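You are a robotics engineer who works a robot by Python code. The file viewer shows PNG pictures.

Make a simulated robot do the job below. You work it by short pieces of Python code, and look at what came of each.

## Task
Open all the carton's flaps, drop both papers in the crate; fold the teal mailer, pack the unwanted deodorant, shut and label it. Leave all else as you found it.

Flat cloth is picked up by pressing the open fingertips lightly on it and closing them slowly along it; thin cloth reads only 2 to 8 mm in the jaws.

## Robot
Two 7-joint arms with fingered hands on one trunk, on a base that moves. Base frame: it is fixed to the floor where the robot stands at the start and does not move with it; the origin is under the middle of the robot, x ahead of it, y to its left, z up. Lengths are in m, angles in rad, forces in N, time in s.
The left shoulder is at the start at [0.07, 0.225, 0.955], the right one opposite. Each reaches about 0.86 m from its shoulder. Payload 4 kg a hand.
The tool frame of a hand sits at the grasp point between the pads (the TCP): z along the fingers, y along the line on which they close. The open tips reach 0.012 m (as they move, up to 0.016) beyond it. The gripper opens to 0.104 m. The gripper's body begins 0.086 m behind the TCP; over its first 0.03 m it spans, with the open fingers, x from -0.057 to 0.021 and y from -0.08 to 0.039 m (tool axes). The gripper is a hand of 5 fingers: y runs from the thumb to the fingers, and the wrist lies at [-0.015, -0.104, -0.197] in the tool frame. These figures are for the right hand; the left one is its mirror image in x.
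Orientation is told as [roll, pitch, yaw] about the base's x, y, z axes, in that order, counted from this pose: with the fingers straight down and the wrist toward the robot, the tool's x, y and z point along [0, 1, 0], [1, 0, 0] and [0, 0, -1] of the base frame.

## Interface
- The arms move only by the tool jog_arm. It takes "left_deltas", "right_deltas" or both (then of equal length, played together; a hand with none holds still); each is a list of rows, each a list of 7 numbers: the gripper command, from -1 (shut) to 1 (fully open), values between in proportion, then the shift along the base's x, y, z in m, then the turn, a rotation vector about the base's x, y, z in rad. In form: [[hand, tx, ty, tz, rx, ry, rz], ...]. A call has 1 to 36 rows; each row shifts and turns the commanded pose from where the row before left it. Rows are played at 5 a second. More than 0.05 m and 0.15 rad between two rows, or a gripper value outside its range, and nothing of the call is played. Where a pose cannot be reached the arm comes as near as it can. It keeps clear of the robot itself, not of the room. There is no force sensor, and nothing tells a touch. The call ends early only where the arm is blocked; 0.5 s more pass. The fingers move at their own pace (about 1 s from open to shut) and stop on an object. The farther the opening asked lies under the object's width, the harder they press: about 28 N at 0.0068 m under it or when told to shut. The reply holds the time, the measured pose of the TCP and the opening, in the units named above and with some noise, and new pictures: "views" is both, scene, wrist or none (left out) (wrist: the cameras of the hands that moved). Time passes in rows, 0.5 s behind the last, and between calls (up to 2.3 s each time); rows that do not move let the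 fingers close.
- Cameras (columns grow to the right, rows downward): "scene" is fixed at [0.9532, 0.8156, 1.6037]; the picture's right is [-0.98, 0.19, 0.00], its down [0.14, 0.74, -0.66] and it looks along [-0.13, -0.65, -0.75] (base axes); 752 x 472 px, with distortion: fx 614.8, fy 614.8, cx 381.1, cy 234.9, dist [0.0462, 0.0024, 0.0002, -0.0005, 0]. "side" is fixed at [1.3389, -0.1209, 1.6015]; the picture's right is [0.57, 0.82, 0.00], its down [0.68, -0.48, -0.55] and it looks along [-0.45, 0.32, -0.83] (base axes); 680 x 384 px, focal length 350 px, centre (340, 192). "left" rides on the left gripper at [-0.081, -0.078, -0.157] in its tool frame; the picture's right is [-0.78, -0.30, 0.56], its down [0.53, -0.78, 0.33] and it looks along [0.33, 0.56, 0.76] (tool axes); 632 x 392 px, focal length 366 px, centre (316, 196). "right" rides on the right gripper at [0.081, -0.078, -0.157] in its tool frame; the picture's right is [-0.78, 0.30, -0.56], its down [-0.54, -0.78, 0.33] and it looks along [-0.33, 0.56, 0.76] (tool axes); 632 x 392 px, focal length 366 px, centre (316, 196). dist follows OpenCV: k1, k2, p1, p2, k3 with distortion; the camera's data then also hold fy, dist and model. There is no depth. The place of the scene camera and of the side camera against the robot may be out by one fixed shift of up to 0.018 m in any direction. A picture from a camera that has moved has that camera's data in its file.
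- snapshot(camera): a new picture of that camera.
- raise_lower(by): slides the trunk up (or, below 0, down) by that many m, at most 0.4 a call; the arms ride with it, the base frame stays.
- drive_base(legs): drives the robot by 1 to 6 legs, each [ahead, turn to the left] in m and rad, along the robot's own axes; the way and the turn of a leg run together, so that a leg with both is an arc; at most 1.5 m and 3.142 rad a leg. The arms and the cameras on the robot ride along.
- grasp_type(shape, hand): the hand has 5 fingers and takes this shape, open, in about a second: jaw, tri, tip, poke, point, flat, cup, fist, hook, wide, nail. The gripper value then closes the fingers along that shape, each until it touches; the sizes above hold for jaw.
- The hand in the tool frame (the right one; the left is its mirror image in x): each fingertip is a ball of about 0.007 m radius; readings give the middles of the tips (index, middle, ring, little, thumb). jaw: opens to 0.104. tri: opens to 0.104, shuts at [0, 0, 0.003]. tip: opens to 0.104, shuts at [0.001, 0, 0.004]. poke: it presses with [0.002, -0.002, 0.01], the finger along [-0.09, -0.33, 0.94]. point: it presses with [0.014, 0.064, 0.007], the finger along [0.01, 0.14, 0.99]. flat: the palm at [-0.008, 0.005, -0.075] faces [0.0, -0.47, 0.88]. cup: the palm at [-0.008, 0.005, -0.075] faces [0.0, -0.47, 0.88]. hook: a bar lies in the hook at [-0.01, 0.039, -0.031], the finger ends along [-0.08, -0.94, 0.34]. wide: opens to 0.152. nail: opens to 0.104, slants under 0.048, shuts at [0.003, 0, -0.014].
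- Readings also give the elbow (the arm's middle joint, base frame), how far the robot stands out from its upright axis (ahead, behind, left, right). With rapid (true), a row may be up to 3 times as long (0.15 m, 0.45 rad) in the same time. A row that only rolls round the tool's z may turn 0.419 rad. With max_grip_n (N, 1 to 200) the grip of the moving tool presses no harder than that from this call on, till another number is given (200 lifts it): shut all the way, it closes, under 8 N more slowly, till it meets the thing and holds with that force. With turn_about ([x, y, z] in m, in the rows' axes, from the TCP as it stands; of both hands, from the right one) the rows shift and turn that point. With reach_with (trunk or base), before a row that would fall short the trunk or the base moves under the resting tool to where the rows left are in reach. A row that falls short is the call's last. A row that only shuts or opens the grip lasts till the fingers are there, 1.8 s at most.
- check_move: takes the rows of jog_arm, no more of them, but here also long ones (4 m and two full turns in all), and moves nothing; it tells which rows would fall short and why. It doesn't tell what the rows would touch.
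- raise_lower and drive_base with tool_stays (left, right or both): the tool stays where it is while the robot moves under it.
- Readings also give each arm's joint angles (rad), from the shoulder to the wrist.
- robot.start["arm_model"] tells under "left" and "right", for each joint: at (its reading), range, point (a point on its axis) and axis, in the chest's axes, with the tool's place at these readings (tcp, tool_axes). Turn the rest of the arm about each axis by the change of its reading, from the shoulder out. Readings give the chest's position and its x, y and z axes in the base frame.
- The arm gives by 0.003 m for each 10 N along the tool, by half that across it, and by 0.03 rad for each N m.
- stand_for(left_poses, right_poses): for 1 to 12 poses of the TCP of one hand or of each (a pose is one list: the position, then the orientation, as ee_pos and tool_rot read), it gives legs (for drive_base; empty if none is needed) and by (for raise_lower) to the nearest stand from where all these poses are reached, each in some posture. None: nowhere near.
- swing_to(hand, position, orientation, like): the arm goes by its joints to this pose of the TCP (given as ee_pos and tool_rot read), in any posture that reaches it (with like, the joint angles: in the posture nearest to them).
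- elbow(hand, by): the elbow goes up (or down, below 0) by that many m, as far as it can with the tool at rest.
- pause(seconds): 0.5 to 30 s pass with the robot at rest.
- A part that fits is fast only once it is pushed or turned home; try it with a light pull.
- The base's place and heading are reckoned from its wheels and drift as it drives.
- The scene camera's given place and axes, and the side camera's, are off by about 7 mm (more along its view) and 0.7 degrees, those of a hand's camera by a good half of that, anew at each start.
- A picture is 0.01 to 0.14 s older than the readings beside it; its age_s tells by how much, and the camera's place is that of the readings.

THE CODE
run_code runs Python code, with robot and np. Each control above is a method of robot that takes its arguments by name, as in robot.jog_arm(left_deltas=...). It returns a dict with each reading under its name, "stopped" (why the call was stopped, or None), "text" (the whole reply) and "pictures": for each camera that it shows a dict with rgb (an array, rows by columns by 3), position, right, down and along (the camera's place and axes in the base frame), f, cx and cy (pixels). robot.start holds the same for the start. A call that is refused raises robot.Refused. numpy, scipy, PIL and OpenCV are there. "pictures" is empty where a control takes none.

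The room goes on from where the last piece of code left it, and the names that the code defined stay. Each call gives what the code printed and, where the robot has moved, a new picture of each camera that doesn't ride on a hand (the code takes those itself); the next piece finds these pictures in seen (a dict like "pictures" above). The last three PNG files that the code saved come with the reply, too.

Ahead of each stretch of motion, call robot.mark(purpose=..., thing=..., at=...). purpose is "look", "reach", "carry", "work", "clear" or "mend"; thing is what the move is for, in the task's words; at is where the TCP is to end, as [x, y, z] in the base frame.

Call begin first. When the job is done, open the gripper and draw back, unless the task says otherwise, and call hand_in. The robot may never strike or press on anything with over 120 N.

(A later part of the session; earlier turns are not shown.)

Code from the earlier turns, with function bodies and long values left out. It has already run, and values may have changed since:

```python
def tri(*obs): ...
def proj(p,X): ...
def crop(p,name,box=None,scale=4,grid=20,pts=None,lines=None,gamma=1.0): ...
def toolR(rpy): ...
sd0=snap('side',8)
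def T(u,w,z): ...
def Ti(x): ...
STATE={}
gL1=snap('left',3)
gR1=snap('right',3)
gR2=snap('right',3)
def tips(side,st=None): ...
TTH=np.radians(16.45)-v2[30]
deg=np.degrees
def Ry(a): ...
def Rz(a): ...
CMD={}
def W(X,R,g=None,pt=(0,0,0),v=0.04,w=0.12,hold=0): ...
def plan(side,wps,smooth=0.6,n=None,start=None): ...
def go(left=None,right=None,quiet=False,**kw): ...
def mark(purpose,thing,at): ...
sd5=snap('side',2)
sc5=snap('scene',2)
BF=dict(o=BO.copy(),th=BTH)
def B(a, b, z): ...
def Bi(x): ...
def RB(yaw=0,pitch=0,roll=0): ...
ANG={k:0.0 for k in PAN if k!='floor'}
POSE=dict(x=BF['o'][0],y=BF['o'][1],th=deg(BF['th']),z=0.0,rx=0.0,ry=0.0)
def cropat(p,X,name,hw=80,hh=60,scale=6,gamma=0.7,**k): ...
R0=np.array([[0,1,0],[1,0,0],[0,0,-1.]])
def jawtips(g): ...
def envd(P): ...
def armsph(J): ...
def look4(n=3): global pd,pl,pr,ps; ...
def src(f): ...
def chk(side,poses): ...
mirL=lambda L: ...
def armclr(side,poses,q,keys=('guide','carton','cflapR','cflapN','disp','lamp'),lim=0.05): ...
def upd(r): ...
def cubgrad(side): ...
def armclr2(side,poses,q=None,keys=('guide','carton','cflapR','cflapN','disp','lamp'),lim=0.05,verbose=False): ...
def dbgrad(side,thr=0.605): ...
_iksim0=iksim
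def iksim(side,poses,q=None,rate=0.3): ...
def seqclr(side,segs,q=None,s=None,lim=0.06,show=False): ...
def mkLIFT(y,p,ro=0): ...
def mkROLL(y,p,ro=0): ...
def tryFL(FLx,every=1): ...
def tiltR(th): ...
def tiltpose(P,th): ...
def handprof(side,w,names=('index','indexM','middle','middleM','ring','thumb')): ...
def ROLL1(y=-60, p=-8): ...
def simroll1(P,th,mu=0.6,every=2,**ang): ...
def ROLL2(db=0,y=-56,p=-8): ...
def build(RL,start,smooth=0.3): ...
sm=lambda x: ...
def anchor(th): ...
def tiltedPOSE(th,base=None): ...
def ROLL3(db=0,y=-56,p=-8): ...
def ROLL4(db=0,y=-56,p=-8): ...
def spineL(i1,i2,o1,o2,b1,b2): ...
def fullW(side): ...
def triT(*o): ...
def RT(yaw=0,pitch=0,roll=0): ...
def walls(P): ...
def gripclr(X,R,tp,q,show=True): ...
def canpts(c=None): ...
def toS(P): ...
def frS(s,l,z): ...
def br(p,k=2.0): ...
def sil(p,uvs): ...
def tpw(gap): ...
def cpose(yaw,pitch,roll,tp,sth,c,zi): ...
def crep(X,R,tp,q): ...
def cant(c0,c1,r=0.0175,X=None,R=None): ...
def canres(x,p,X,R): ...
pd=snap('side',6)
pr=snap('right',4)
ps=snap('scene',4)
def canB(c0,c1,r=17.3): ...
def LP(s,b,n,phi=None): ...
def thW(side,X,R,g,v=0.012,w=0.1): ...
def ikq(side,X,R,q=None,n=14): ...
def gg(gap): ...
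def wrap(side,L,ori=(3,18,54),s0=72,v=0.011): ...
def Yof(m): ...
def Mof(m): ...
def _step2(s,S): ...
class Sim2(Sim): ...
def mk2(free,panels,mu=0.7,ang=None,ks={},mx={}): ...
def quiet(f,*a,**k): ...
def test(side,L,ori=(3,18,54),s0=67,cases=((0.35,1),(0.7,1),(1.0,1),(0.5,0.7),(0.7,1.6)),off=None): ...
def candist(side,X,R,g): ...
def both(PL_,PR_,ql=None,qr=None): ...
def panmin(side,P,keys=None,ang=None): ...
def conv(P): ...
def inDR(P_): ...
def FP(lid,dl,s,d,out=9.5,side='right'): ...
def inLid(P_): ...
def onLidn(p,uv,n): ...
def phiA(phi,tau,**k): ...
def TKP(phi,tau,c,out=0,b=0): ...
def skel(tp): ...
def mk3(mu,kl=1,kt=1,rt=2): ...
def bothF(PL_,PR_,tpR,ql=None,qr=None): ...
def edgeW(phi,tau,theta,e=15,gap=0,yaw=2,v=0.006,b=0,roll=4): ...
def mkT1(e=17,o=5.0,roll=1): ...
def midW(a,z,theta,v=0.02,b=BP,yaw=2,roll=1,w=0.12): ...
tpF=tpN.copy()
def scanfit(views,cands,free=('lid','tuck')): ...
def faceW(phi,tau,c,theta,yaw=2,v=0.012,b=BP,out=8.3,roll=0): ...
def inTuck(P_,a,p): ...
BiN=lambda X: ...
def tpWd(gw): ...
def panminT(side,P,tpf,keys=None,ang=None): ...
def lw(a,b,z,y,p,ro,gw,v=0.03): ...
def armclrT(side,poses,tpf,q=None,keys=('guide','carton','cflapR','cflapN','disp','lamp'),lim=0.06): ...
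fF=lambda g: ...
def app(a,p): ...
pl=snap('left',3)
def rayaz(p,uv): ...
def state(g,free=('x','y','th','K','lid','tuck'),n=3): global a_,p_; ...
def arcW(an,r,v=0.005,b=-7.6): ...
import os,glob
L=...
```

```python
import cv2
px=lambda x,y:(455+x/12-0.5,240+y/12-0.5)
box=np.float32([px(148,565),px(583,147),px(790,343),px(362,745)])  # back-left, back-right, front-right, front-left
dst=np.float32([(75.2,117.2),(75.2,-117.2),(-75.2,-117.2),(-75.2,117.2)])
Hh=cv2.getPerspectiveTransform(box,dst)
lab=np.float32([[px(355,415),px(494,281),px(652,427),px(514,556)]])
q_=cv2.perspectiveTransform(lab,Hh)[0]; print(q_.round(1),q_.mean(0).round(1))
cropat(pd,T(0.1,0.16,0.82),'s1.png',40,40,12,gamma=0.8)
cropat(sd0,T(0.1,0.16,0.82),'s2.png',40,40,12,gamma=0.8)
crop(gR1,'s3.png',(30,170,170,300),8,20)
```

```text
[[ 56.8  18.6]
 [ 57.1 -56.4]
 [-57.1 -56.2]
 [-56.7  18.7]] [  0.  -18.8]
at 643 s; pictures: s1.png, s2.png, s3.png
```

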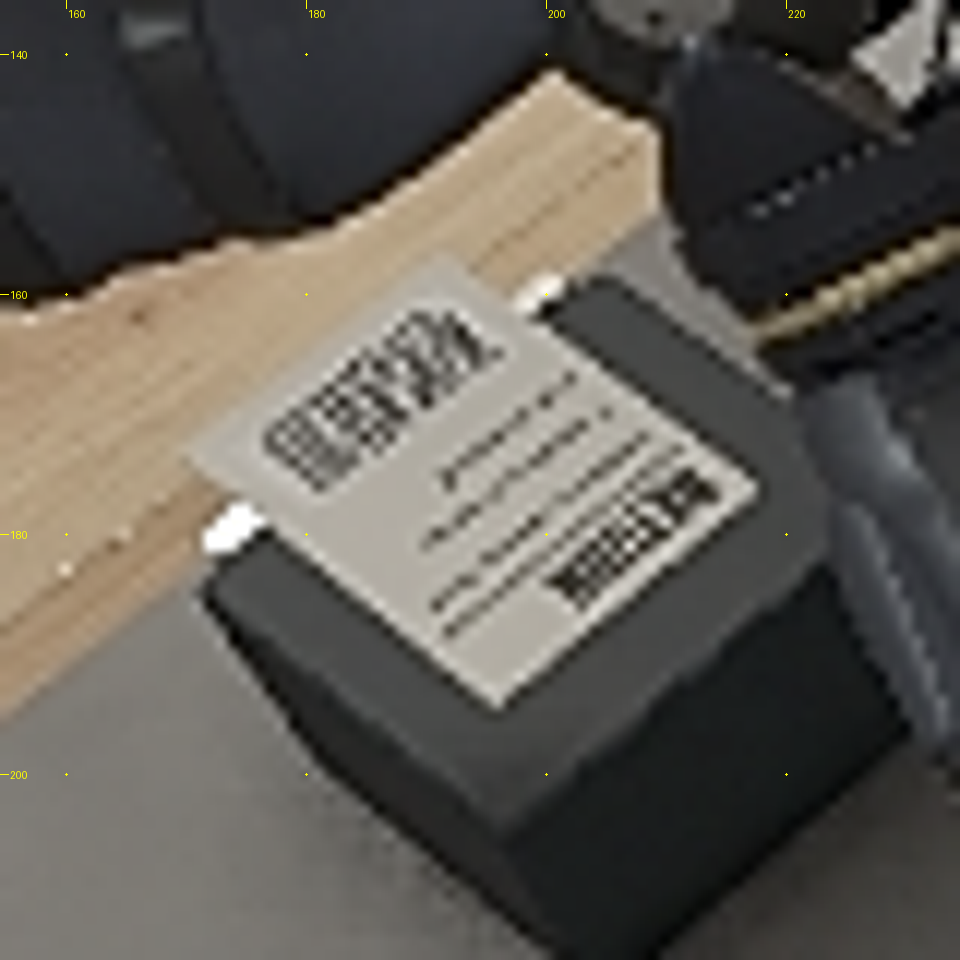

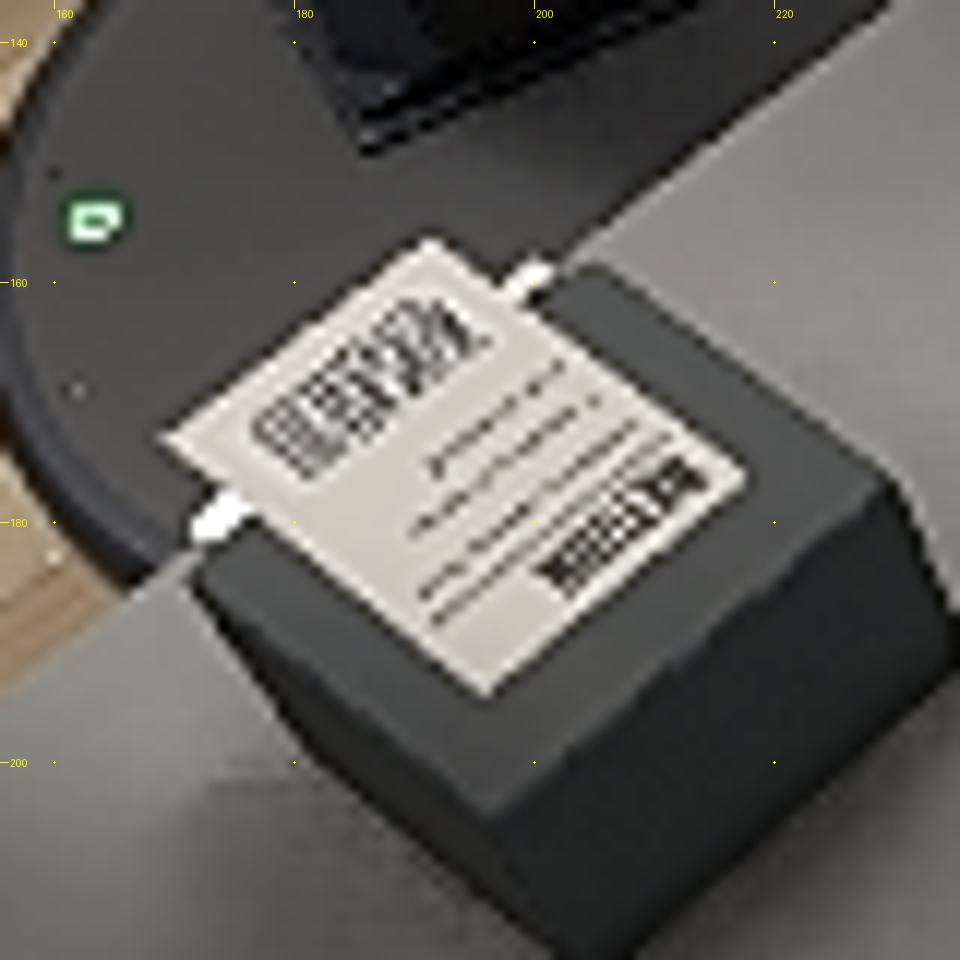

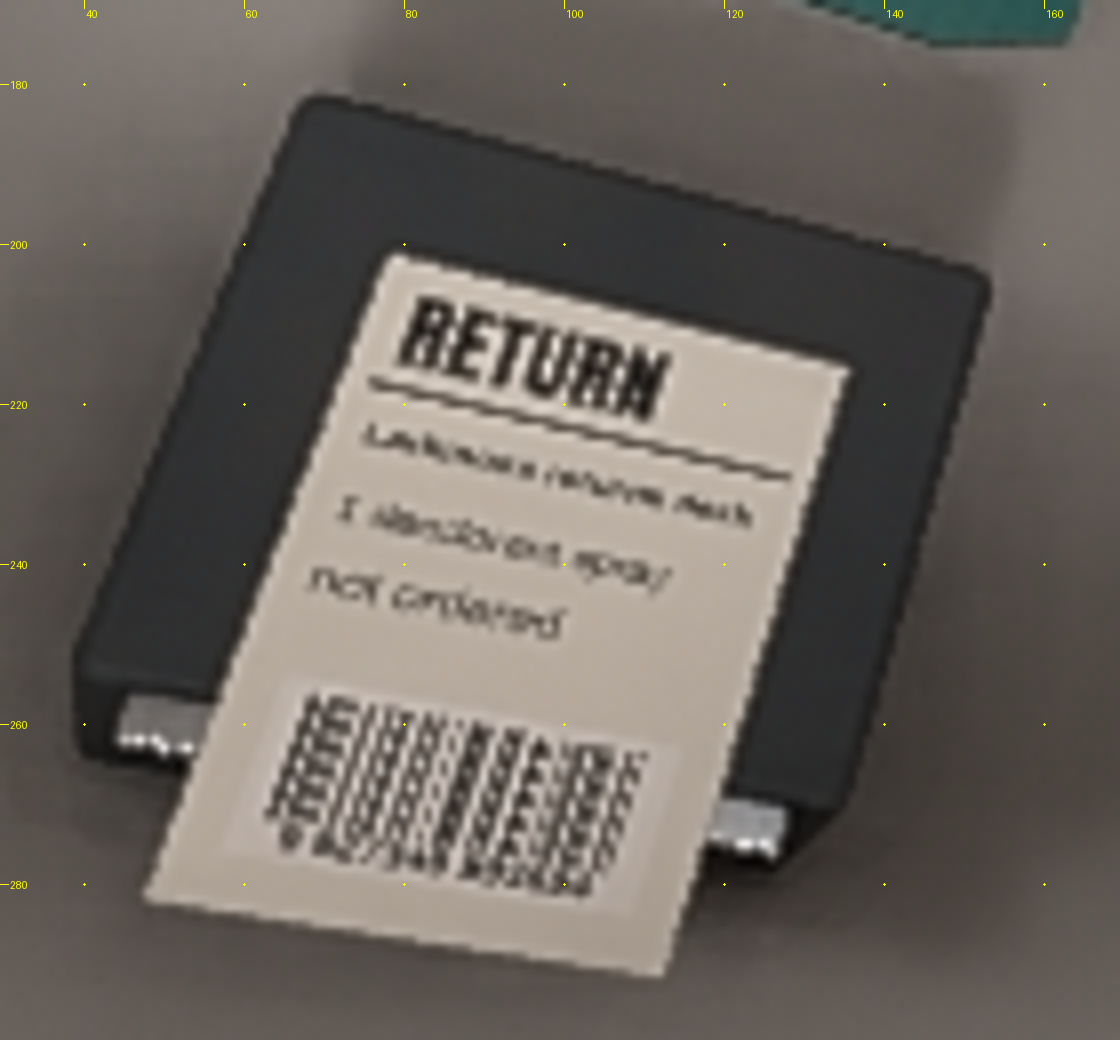

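```python
def cxy(p,X,hw,hh,sc_):
    u,v=proj(p,X)[0]; u0,v0=int(u)-hw,int(v)-hh
    return lambda x,y:(u0+x/sc_-0.5,v0+y/sc_-0.5)
fs=cxy(sc5,T(0.1,0.16,0.82),55,45,10); fd=cxy(pd,T(0.1,0.16,0.82),40,40,12); fg=lambda x,y:(30+x/8-0.5,170+y/8-0.5)
pts={'FL':((433,640),(760,488),(390,251)),'FR':((228,410),(497,712),(851,369)),'NR':((719,240),(183,453),(665,978)),'NL':((937,455),(443,250),(141,900)),
     'barL':((866,537),(552,270),(116,750)),'barR':((590,248),(198,540),(778,858)),'dNL':((842,568),(603,270),(75,668)),'dNR':((527,245),(195,595),(842,808)),'dFL':((375,750),(905,488),(308,90)),'dFR':((62,402),(503,832),(995,278))}
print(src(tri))
for k,(a,b,c) in pts.items():
    r2=tri((ps,*fs(*a)),(pd,*fd(*b))); r3=tri((ps,*fs(*a)),(pd,*fd(*b)),(gR1,*fg(*c)))
    f=lambda r:(Ti(r[0]).round(4),np.round(r[1],4)) if isinstance(r,tuple) else Ti(r).round(4)
    print(k,f(r2),f(r3))
print(STATE.keys())
```

```text
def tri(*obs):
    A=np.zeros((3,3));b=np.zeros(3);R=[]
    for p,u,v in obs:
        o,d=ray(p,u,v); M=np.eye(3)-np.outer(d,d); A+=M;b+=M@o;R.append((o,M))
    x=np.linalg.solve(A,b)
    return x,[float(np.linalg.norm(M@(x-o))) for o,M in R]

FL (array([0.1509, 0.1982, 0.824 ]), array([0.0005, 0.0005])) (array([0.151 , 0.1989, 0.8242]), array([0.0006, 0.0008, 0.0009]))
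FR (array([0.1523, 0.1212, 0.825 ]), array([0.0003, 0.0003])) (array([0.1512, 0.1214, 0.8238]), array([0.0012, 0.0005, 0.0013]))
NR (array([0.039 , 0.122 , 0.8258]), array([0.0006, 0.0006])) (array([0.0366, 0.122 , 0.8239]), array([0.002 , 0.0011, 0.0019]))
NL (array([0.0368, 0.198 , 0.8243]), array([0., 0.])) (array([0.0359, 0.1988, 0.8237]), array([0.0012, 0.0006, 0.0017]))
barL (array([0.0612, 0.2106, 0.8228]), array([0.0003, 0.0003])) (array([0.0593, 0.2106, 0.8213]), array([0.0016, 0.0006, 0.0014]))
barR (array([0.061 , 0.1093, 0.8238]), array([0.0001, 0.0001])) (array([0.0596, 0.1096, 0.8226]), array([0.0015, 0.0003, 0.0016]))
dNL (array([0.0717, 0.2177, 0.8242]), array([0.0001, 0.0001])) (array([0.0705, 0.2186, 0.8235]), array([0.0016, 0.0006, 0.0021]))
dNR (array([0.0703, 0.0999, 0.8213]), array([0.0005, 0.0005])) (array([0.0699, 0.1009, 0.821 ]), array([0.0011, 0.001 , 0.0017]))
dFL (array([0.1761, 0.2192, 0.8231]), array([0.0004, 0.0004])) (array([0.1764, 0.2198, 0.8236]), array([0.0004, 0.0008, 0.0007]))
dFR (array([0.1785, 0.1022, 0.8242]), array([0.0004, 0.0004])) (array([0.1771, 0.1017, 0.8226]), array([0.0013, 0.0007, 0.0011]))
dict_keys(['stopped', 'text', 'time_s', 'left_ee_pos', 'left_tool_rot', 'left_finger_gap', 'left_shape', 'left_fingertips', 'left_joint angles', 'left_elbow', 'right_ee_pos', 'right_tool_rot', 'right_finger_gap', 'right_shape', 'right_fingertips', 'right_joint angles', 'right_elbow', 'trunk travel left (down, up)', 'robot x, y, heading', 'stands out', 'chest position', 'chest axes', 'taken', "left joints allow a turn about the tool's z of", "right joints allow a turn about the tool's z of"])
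at 643 s; pictures: none, as the robot has not moved
```

```python
ANG.update(lid=92.5,tuck=88)
LC=T(0.094,0.160,0.824); RLd=Rz(np.degrees(TTH)+0.3)   # label centre and axes on the dispenser
def gripL(psi,up=False,y0=0.0,x0=-0.047,dp=0):
    # tool pose in label frame
    R=(Rz(psi+180)@Ry(90-dp)@R0) if up else (Rz(psi)@Ry(-90+dp)@R0)
    return np.array([x0,y0,0])-R@np.array([0,0,0.0035]),R
def placeL(tilt,lift=0,da=0,db=0):
    Rl=Rz(deg(BF['th']))@Ry(tilt); far=B(57+da,-19.6+db,70.8+lift)
    return far-Rl@np.array([0.057,0,0]),Rl
def toolAt(Lp,G_): return Lp[0]+Lp[1]@G_[0],Lp[1]@G_[1]
def track(side,wps,q=None,start=None):
    P=plan(side,wps,start=start); o=iksim(side,P+[P[-1]]*4,q); return P,o
for psi in (0,-15,-25):
    Gp=gripL(psi); X,R=toolAt((LC,RLd),Gp)
    P,o=track('right',[W(X+[-0.0,0,0.15]+R@[0,0,0.1],RT(-10,-45,0),0),W(X+R@[0,0,-0.05],R,-0.2),W(X,R,-0.2)])
    print('psi',psi,'pick',o[-1][0].round(2),round(o[-1][2],4),[Ti(j).round(2) for j in o[-1][1]][-4:] if 0 else '',armclrT('right',[P[-1]]*2,jawtips,o[-1][0]))
    for tilt in (22,28,34):
        X2,R2=toolAt(placeL(tilt),Gp)
        P2,o2=track('right',[W(X+[0,0,0.14],RT(psi,-65,0),-1),W(X2+[0,0,0.08],R2,-1),W(X2,R2,-1)],o[-1][0],start=[X,R,-1])
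        print('   tilt',tilt,armclrT('right',[P2[-1]]*2,jawtips,o2[-1][0]),panminT('right',P2[-1:],jawtips,keys=['F','lid']))
```

```text
psi 0 pick [-0.34  0.72 -1.27  1.31 -2.38 -2.01  2.55] 0.0  ('disp/thumb@0:6 table/wrist@0:-72', np.float64(0.0), array([-0.34,  0.72, -1.27,  1.31, -2.38, -2.01,  2.55]))
   tilt 22 ('disp/wrist@0:-29 table/wrist@0:46', np.float64(0.0001), array([ 0.15,  0.57, -1.1 ,  1.66, -1.59, -1.22,  2.05])) F/thumbM@0:20 lid/thumbM@0:20
   tilt 28 ('disp/wrist@0:3', np.float64(0.0001), array([ 0.15,  0.6 , -1.06,  1.78, -1.43, -1.15,  1.92])) 
   tilt 34 ('disp/wrist@0:36', np.float64(0.0001), array([ 0.18,  0.64, -1.05,  1.88, -1.24, -1.12,  1.77])) 
psi -15 pick [-0.48  0.59 -1.07  1.32 -2.37 -2.01  2.46] 0.0  ('disp/thumb@0:6 table/wrist@0:-72', np.float64(0.0), array([-0.48,  0.59, -1.07,  1.32, -2.37, -2.01,  2.46]))
   tilt 22 ('disp/arm@1:-15 table/wrist@0:45', np.float64(0.0001), array([ 0.04,  0.35, -0.89,  1.59, -1.7 , -1.25,  1.82])) F/thumbM@0:20 lid/thumbM@0:20
   tilt 28 ('disp/arm@1:11', np.float64(0.0), array([ 0.06,  0.38, -0.91,  1.71, -1.52, -1.22,  1.65])) 
   tilt 34 ('disp/arm@0:39', np.float64(0.0), array([ 0.07,  0.4 , -0.88,  1.8 , -1.35, -1.19,  1.49])) 
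psi -25 pick [-0.54  0.48 -0.93  1.32 -2.38 -2.01  2.42] 0.0  ('disp/thumb@0:6 table/wrist@0:-72', np.float64(0.0), array([-0.54,  0.48, -0.93,  1.32, -2.38, -2.01,  2.42]))
   tilt 22 ('disp/arm@0:-7 table/wrist@0:41', np.float64(0.0001), array([ 0.01,  0.19, -0.8 ,  1.5 , -1.79, -1.3 ,  1.71])) F/thumbM@0:19 lid/thumbM@0:19
   tilt 28 ('disp/arm@1:12', np.float64(0.0001), array([ 0.  ,  0.21, -0.78,  1.62, -1.66, -1.24,  1.54])) 
   tilt 34 ('disp/arm@1:31', np.float64(0.0), array([ 0.02,  0.23, -0.78,  1.72, -1.49, -1.22,  1.36]))
at 643 s; pictures: none, as the robot has not moved
```

```python
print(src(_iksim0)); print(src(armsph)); print(STATE['trunk travel left (down, up)'],STATE['stands out'])
rng=np.random.default_rng(0)
lo=np.array([-1.15,-0.4,-2.57,0.03,-2.86,-2.0,-3.0]);hi=np.array([2.97,2.57,2.57,2.51,2.86,2.0,3.0])
def multi(side,X,R,n=14):
    out=[]
    for i in range(n):
        q=lo+(hi-lo)*(0.15+0.7*rng.random(7)); q[:4]=np.array(STATE[side+'_joint angles'][:4])+rng.normal(0,0.3,4)
        o=iksim(side,[(X,R,0)]*10,q)[-1]
        if o[2]<0.001 and not any(np.abs(o[0]-x).max()<0.4 for x in out): out.append(o[0].round(2))
    return out
for up in (False,True):
  for psi,dp in ((0,0),(0,12),(20,0),(-20,0)):
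    Gp=gripL(psi,up,dp=dp); X,R=toolAt((LC,RLd),Gp)
    print(up,psi,dp,multi('right',X,R,8))
```

```text
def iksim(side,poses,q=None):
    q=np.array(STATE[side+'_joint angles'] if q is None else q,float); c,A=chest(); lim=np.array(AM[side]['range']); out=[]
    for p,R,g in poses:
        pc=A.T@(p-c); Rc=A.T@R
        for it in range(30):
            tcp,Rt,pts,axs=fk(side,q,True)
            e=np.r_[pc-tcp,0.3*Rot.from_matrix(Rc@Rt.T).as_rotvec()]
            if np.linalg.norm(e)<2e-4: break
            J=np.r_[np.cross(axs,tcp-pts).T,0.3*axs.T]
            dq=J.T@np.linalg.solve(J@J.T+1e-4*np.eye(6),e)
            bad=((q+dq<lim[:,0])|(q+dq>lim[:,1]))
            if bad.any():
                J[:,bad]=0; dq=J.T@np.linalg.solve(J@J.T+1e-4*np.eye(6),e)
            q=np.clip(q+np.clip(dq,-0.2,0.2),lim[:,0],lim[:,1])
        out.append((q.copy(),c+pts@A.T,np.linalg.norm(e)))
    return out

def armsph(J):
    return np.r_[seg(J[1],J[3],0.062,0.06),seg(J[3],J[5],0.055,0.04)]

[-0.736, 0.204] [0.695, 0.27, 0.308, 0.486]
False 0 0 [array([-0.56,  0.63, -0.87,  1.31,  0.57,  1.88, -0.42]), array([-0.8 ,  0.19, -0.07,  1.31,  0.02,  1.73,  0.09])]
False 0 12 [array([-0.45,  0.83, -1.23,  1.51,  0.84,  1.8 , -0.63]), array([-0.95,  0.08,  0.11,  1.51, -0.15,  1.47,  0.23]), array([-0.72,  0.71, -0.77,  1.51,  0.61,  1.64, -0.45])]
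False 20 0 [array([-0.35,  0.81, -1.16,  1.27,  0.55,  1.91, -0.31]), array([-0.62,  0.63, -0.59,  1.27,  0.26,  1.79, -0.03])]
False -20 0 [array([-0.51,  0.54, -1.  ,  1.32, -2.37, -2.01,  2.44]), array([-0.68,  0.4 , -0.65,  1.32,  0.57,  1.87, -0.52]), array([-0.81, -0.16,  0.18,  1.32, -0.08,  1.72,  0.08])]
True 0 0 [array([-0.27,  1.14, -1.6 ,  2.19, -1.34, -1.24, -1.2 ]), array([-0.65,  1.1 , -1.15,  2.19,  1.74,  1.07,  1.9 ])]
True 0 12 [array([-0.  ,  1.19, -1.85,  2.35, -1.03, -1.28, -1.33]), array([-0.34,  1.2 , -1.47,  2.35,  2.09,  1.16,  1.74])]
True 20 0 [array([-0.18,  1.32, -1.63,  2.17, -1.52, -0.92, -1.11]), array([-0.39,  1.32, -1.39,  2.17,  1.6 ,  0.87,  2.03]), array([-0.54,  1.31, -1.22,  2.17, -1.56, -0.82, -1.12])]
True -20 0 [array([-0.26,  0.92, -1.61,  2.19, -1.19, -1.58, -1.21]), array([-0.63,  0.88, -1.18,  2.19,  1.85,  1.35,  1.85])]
at 643 s; pictures: none, as the robot has not moved
```

```python
print(Bi(CMD['left'][0]).round(0))
PL=plan('left',[lw(97,-6,60,-60,10,-5,1.0,v=0.01),lw(95,-2,100,-58,6,-4,0.8,v=0.03),W(B(62,10,150),RB(-55,-15,0),0.0,v=0.035)])
PR=plan('right',[midW(-57,90,31,v=0.008,b=0,roll=0),midW(-75,130,26,v=0.025,b=0,roll=0),midW(-115,190,12,v=0.04,b=5,roll=0,yaw=4)])
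print(len(PL),len(PR),panminT('left',PL[1:],tpWd),armclrT('left',PL,tpWd),armclrT('right',PR,fF))
X,R,g=PR[-1]; print(Ti(X),armclrT('right',[(X,R,1)]*3,jawtips),panminT('right',[(X,R,1)],jawtips))
print(bothF([(X,R,min(1,(g+1)*152/104-1)) for X,R,g in PL],PR,tpF))
for dp in (6,12):
    Gp=gripL(-6,dp=dp); Xg,Rg=toolAt((LC,RLd),Gp)
    wps=[W(T(0.10,0.19,0.975),RT(-8,-48,0),0.3,v=0.04),W(T(0.0,0.168,0.89),RT(-6,-70,0),-0.2,v=0.035),W(Xg+T(-0.045,0,0.005)-T(0,0,0),Rg,-0.3,v=0.025),W(Xg,Rg,-0.3,v=0.01)]
    P=plan('right',wps,start=[X,R,1.0]); q0=iksim('right',PR)[-1][0]; o=iksim('right',P+[P[-1]]*3,q0)
    print(dp,len(P)); 
    for k in range(0,len(o),3): print('  ',o[k][0].round(2),round(o[k][2],4),Ti(o[k][1][3]).round(2),Ti(o[k][1][5]).round(2))
    print(armclr('right',P[:-5],q0,keys=('disp','table','lamp','guide'),lim=0.1))
```

```text
[51. 70. 52.]
9 9 K/index@0:8 L1/thumb@0:19 L2/thumb@0:20 L3/thumb@0:24 lid/index@0:9 ('table/middle@0:42', np.float64(0.0001), array([ 1.22,  0.16, -1.58,  1.16,  1.28, -0.47, -0.01])) ('', np.float64(0.0001), array([ 0.01,  0.69, -1.16,  2.4 , -0.77, -1.42,  1.28]))
[0.2426 0.2305 0.8771] ('disp/thumb@0:26', np.float64(0.0001), array([ 0.06,  0.7 , -1.21,  2.4 , -0.76, -1.46,  1.32])) 
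([(87, 8, 'cam', 'index'), (89, 7, 'cam', 'index'), (103, 6, 'cam', 'index')], array([ 0.01,  0.69, -1.16,  2.4 , -0.77, -1.42,  1.28]), np.float64(0.0001))
6 18
   [-0.02  0.7  -1.15  2.41 -0.79 -1.41  1.28] 0.0001 [-0.09 -0.01  0.98] [0.06 0.26 1.01]
   [-0.    0.96 -1.61  2.47 -1.41 -1.54  1.63] 0.0236 [-0.11 -0.07  1.03] [-0.05  0.23  1.  ]
   [-0.15  1.13 -1.8   2.35 -1.94 -1.7   1.87] 0.0 [-0.15 -0.09  1.09] [-0.15  0.2   0.98]
   [-0.32  0.96 -1.65  1.8  -2.19 -1.96  2.16] 0.0001 [-0.18 -0.06  1.05] [-0.22  0.17  0.84]
   [-0.47  0.74 -1.26  1.39 -2.34 -2.01  2.46] 0.0 [-0.21  0.    1.01] [-0.2   0.17  0.75]
   [-0.36  0.75 -1.35  1.41 -2.26 -1.99  2.43] 0.0001 [-0.18 -0.    1.  ] [-0.17  0.17  0.74]
   [-0.31  0.76 -1.41  1.42 -2.23 -2.    2.41] 0.0001 [-0.17 -0.01  1.  ] [-0.16  0.17  0.74]
('disp/thumb@0:26 table/thumbM@12:35 guide/cam@0:70', np.float64(0.0247), array([-0.4683,  0.744 , -1.2562,  1.3925, -2.3356, -2.0071,  2.457 ]), np.float64(0.02668435137615583))
12 18
   [-0.02  0.7  -1.15  2.41 -0.79 -1.41  1.28] 0.0001 [-0.09 -0.01  0.98] [0.06 0.26 1.01]
   [-0.    0.96 -1.61  2.47 -1.41 -1.54  1.63] 0.0236 [-0.11 -0.07  1.03] [-0.05  0.23  1.  ]
   [-0.15  1.13 -1.8   2.35 -1.94 -1.7   1.87] 0.0 [-0.15 -0.09  1.09] [-0.15  0.2   0.98]
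   [-0.32  0.97 -1.65  1.81 -2.18 -1.95  2.16] 0.0001 [-0.18 -0.06  1.05] [-0.22  0.18  0.85]
   [-0.35  0.82 -1.49  1.49 -2.2  -2.01  2.36] 0.0 [-0.18 -0.02  1.02] [-0.21  0.17  0.77]
   [-0.3   0.82 -1.49  1.51 -2.17 -1.96  2.36] 0.0001 [-0.17 -0.02  1.01] [-0.18  0.17  0.76]
   [-0.28  0.82 -1.49  1.52 -2.15 -1.95  2.36] 0.0 [-0.17 -0.02  1.01] [-0.17  0.17  0.76]
('disp/index@12:25 table/thumbM@12:39 guide/cam@0:70', np.float64(0.0248), array([-0.3533,  0.8171, -1.4905,  1.4904, -2.2016, -2.0097,  2.3551]), np.float64(0.02513779722227922))
at 643 s; pictures: none, as the robot has not moved
```

```python
WR=np.array([-0.015,-0.104,-0.197])
print(Ti(CMD['right'][0]+CMD['right'][1]@WR).round(3))
PR=plan('right',[midW(-57,88,31,v=0.008,b=0,roll=0),W(T(0.135,0.25,0.985),RT(-14,-20,0),1,pt=WR,v=0.03),W(T(0.07,0.225,0.975),RT(-11,-42,0),1,pt=WR,v=0.04)])
print(len(PR),armclrT('right',PR,fF),panminT('right',PR[2:],fF))
X,R,g=PR[-1]; print(Ti(X),armclrT('right',[(X,R,1)]*3,jawtips),panminT('right',[(X,R,1)],jawtips))
print(bothF([(X_,R_,min(1,(g_+1)*152/104-1)) for X_,R_,g_ in PL],PR,tpF))
Gp=gripL(-6,dp=10); Xg,Rg=toolAt((LC,RLd),Gp); print(Ti(Xg+Rg@WR).round(3))
wps=[W(T(-0.06,0.19,0.945),RT(-8,-64,0),-0.1,pt=WR,v=0.04),W(T(-0.19,0.165,0.865),RT(-6,-75,0),-0.3,pt=WR,v=0.035),W(Xg+T(-0.04,0,0.008)-T(0,0,0),Rg,-0.3,v=0.025),W(Xg,Rg,-0.3,v=0.01)]
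P=plan('right',wps,start=[X,R,1.0]); q0=iksim('right',PR)[-1][0]; o=iksim('right',P+[P[-1]]*3,q0)
print(len(P))
for k in range(0,len(o),2): print('  ',o[k][0].round(2),round(o[k][2],4),Ti(o[k][1][3]).round(2),Ti(o[k][1][5]).round(2),Ti(P[min(k,len(P)-1)][0]).round(3))
print(armclr('right',P[:-5],q0,keys=('disp','table','lamp','guide'),lim=0.1))
chk('right',PR+[(a,b,1.0) for a,b,c in P]);
```

```text
[0.159 0.234 0.976]
10 ('', np.float64(0.0001), array([ 0.02,  0.8 , -1.16,  2.31, -1.06, -1.24,  1.52])) F/ring@0:17 lid/middle@0:11 tuck/middle@0:16
[0.2781 0.1998 0.8982] ('disp/thumb@0:53', np.float64(0.0002), array([ 0.06,  0.82, -1.2 ,  2.31, -1.05, -1.27,  1.54])) 
([(56, 9, 'cam', 'index'), (57, 8, 'cam', 'index'), (65, 7, 'cam', 'index')], array([ 0.02,  0.8 , -1.16,  2.31, -1.06, -1.24,  1.52]), np.float64(0.0001))
[-0.169  0.166  0.756]
18
   [ 0.01  0.81 -1.16  2.31 -1.09 -1.24  1.54] 0.0001 [-0.1  -0.04  1.  ] [0.06 0.22 0.97] [0.274 0.199 0.9  ]
   [-0.14  0.94 -1.22  2.34 -1.48 -1.28  1.76] 0.0002 [-0.13 -0.06  1.03] [0.   0.21 0.96] [0.223 0.186 0.925]
   [-0.3   1.05 -1.29  2.28 -1.88 -1.45  1.97] 0.0 [-0.16 -0.08  1.07] [-0.07  0.19  0.94] [0.155 0.173 0.947]
   [-0.39  1.07 -1.35  2.13 -2.1  -1.64  2.1 ] 0.0 [-0.18 -0.08  1.08] [-0.13  0.18  0.9 ] [0.095 0.165 0.933]
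   [-0.44  1.03 -1.41  1.94 -2.23 -1.83  2.19] 0.0 [-0.19 -0.07  1.07] [-0.18  0.17  0.87] [0.037 0.159 0.914]
   [-0.41  0.92 -1.44  1.7  -2.25 -1.94  2.28] 0.0 [-0.19 -0.04  1.04] [-0.2   0.17  0.81] [0.015 0.159 0.872]
   [-0.4   0.81 -1.41  1.48 -2.25 -2.    2.37] 0.0001 [-0.19 -0.02  1.02] [-0.2   0.17  0.77] [0.008 0.16  0.834]
   [-0.34  0.8  -1.43  1.48 -2.22 -1.98  2.38] 0.0001 [-0.18 -0.02  1.01] [-0.19  0.17  0.76] [0.026 0.16  0.828]
   [-0.3   0.8  -1.45  1.48 -2.19 -1.96  2.38] 0.0 [-0.17 -0.02  1.01] [-0.17  0.17  0.76] [0.042 0.16  0.825]
   [-0.29  0.8  -1.46  1.49 -2.18 -1.96  2.37] 0.0 [-0.17 -0.02  1.01] [-0.17  0.17  0.76] [0.044 0.16  0.825]
   [-0.28  0.8  -1.48  1.49 -2.18 -1.97  2.37] 0.0 [-0.17 -0.02  1.01] [-0.17  0.17  0.76] [0.044 0.16  0.825]
('disp/thumb@10:22 table/thumbM@12:42 guide/cam@0:93', np.float64(0.0002), array([-0.3953,  0.8092, -1.4139,  1.4849, -2.2479, -1.9996,  2.3743]), np.float64(0.022700685100743516))
every row is in reach
right fingertips at the last pose, as now bent (base frame): [[0.578, -0.125, 0.925], [0.589, -0.145, 0.934], [0.588, -0.168, 0.926], [0.576, -0.192, 0.906], [0.544, -0.101, 0.889]]
at 643 s; pictures: scene, side
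```

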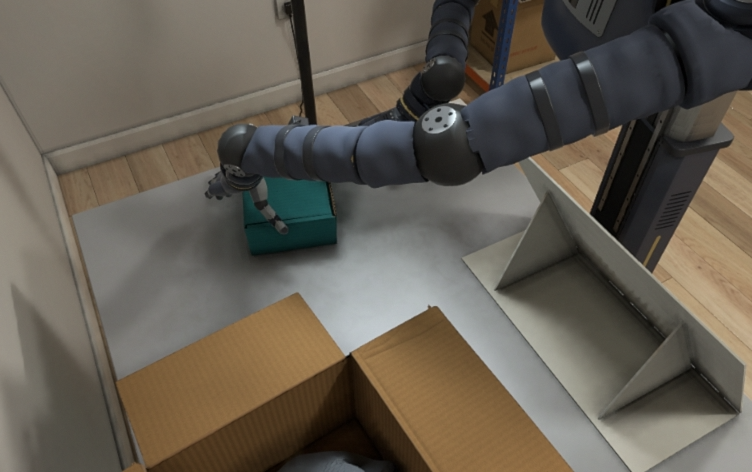

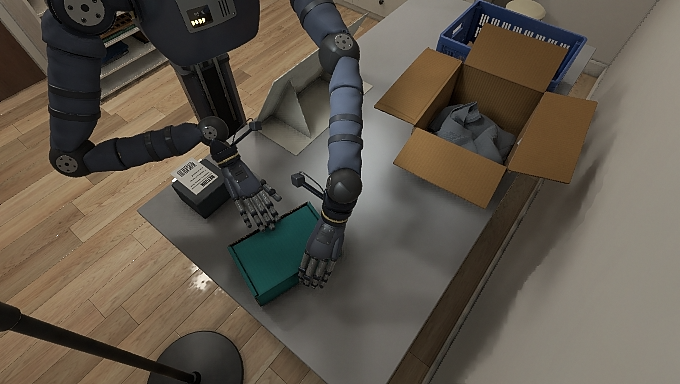

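```python
PL=plan('left',[lw(97,-6,60,-60,10,-5,1.0,v=0.01),lw(97,0,100,-58,6,-4,0.8,v=0.03),W(B(66,22,150),RB(-55,-15,0),0.1,v=0.035)])
mark('clear','teal mailer lid',PR[-1][0])
go(left=PL,right=PR)
look4(3)
a_,p_=scanfit([ps,pd,pr,pl],[dict(lid=92,tuck=88),dict(lid=88,tuck=90)],('x','y','th','K','lid'))
crop(br(pr,1.5),'s1.png',None,2,0)
cropat(ps,B(0,60,70),'s2.png',70,60,8)
crop(br(pl,1.5),'s3.png',None,2,0)
```

```text
left at T [0.5052 0.1612 0.8998] err mm [ 1.6  0.5 -0.2] rot err [-0.002  0.006  0.002] gap 0.0851 elbow [0.357 0.591 1.134] q [1.241, 0.182, -1.609, 1.168, 1.347, -0.452, -0.045]
right at T [0.2778 0.2004 0.8998] err mm [-0.5  0.5  1.6] rot err [-0.001  0.006 -0.003] gap 0.0958 elbow [-0.085 -0.046  1.002] q [0.052, 0.815, -1.196, 2.316, -1.049, -1.269, 1.529]
t 645.0 chest z 1.2413
{'x': 0.9615, 'y': -0.022, 'th': -0.8, 'K': 88.3, 'lid': 89.8} {'floor': 123, 'F': 94, 'K': 166, 'FL': 9, 'KL': 20, 'L1': 87, 'lid': 124, 'FR': 11, 'KR': 5, 'R1': 116, 'L2': 20, 'R2': 67, 'tuck': 30}
at 645 s; pictures: scene, side, s1.png, s2.png, s3.png
```

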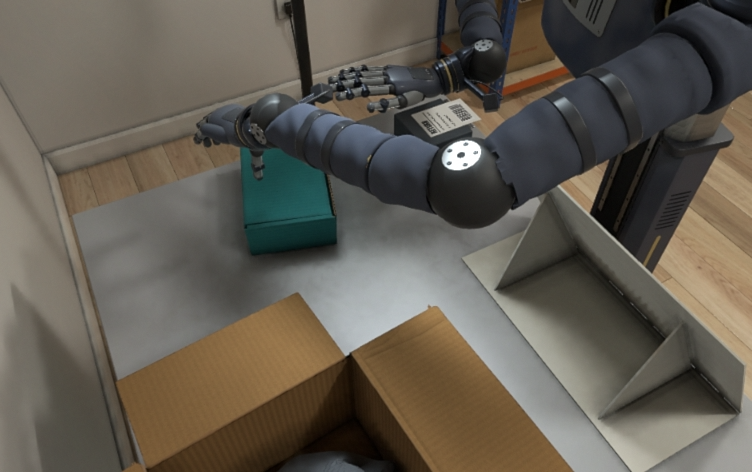

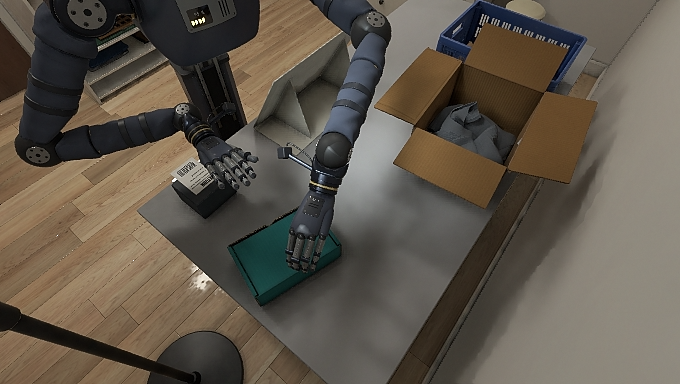

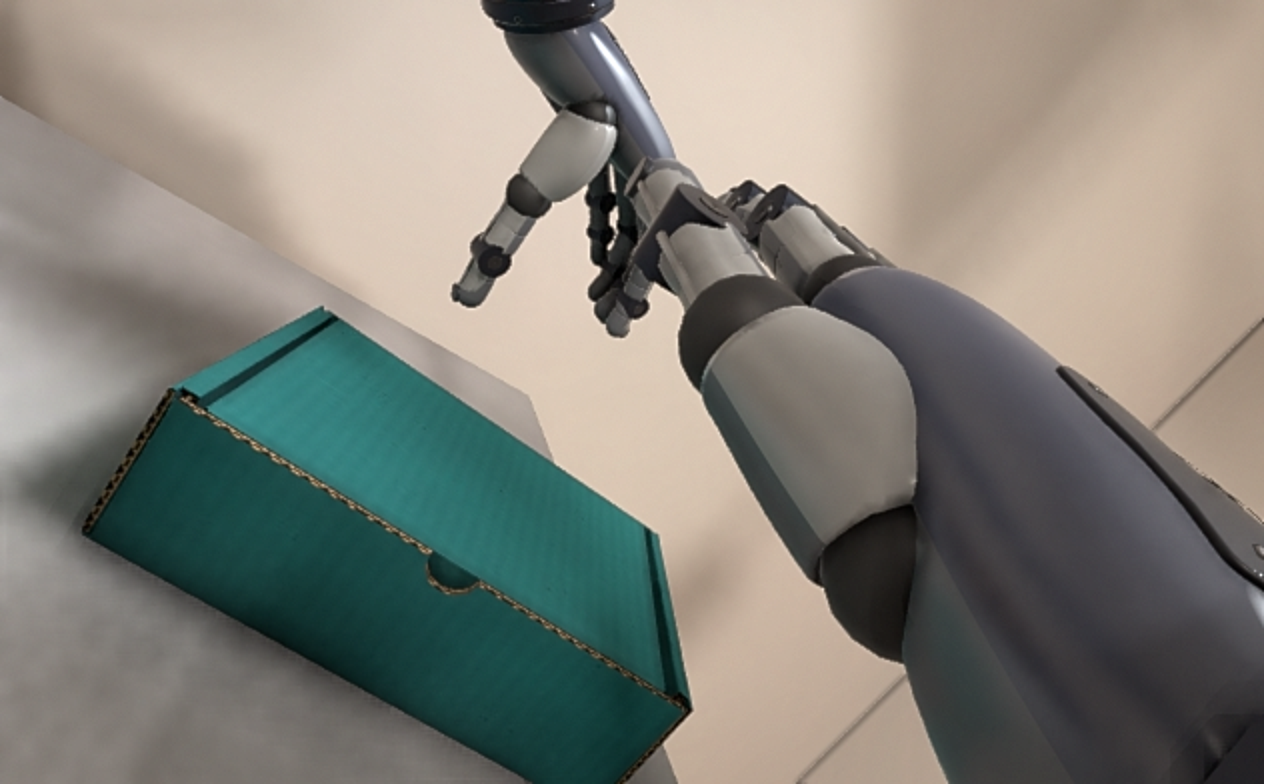

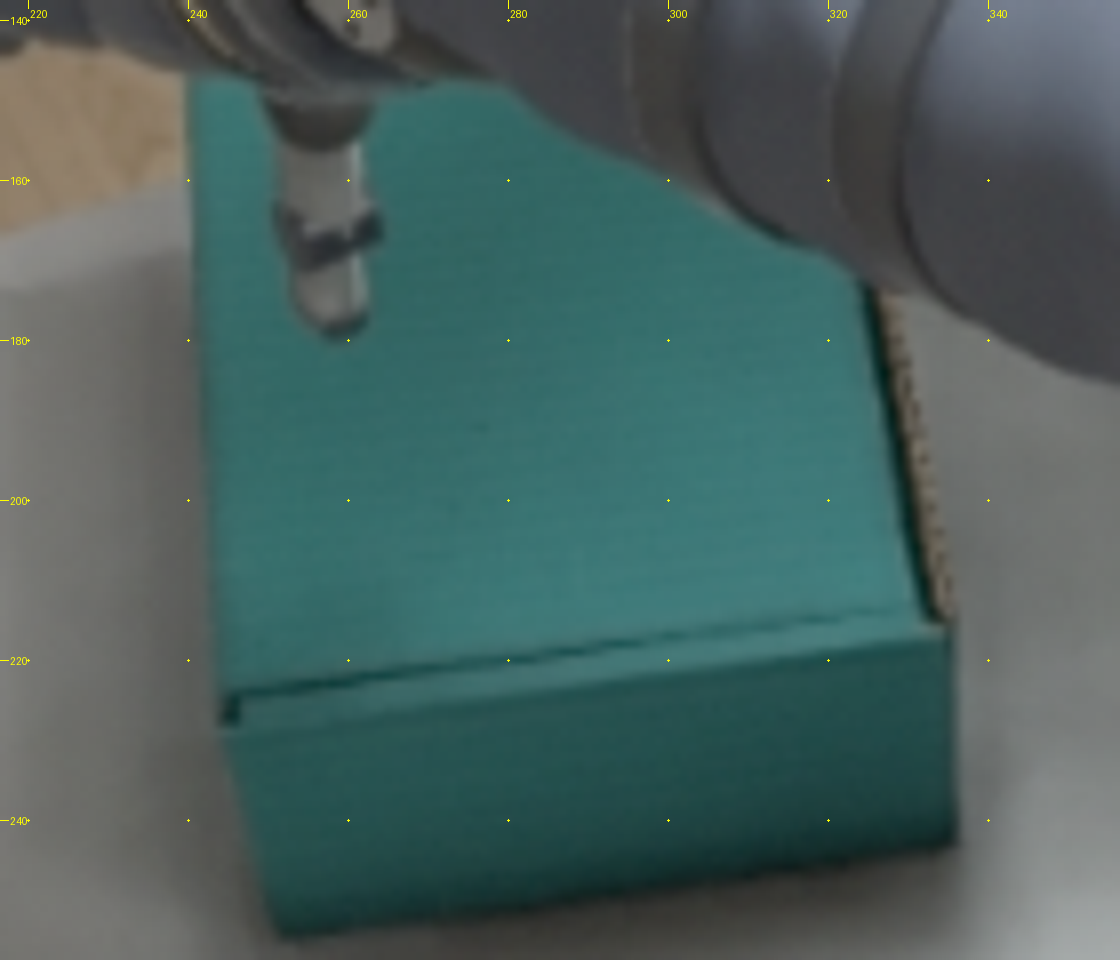

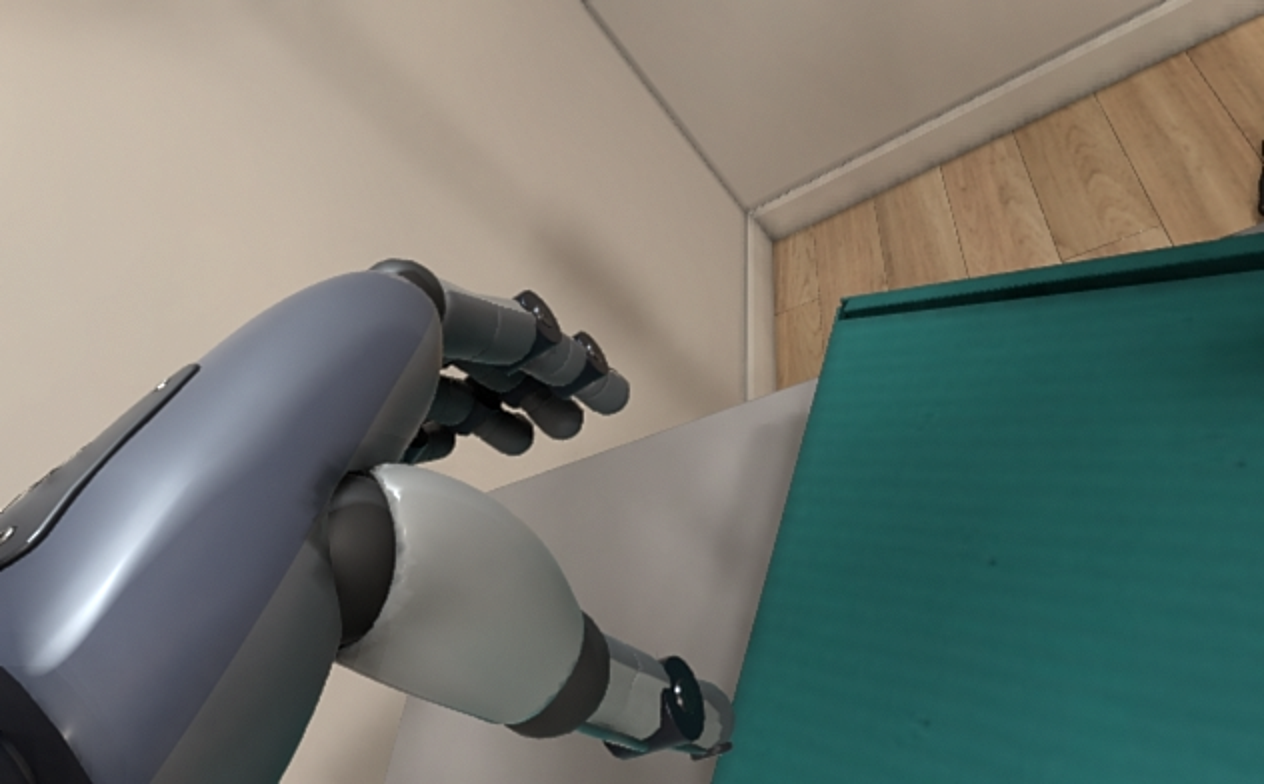

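```python
POSE.update(p_); ANG.update(K=a_['K'],lid=180-a_['K']+1.4,tuck=88); app({},{})
Gp=gripL(-6,dp=10); Xg,Rg=toolAt((LC,RLd),Gp)
mark('reach','label',Xg)
upd(robot.grasp_type(shape='tri',hand='right')); g0=CMD['right'][:2]; CMD['right'][2]=1.0
wps=[W(T(-0.06,0.19,0.945),RT(-8,-64,0),-0.1,pt=WR,v=0.04),W(T(-0.19,0.165,0.865),RT(-6,-75,0),-0.3,pt=WR,v=0.035),W(Xg+T(-0.036,0,0.006)-T(0,0,0),Rg,-0.3,v=0.025)]
P=plan('right',wps); print(len(P),armclr('right',P,None,keys=('disp','table','lamp','guide'),lim=0.06)[:2])
go(right=P)
print(((tips('right')-STATE['right_ee_pos'])@toolR(STATE['right_tool_rot'])).round(4))
look4(4)
Lc=lambda Lp:np.array([Lp[0]+Lp[1]@np.array(c) for c in ((0.057,0.038,0),(0.057,-0.038,0),(-0.057,-0.038,0),(-0.057,0.038,0),(0.057,0.038,0))])
crop(br(pr,1.5),'s1.png',None,2,40,lines=[Lc((LC,RLd))])
cropat(ps,T(0.06,0.16,0.82),'s2.png',55,45,10,gamma=0.8,lines=[Lc((LC,RLd))],pts=tips('right'))
cropat(pd,T(0.06,0.16,0.82),'s3.png',40,40,12,gamma=0.8,lines=[Lc((LC,RLd))],pts=tips('right'))
```

```text
14 ('disp/thumb@11:19 table/thumbM@13:39', np.float64(0.0001))
right at T [0.0095 0.1586 0.8304] err mm [ 2.3 -0.8 -0.2] rot err [ 0.001  0.008 -0.002] gap 0.0346 elbow [-0.213 -0.005  1.022] q [-0.508, 0.784, -1.239, 1.471, -2.309, -1.939, 2.445]
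t 649.0 chest z 1.2414
[[ 0.0083  0.0239  0.0044]
 [-0.0081  0.0248  0.0042]
 [-0.0259 -0.0069 -0.0545]
 [-0.0365 -0.0081 -0.0619]
 [ 0.0003 -0.0259  0.0034]]
at 649 s; pictures: scene, side, s1.png, s2.png, s3.png
```

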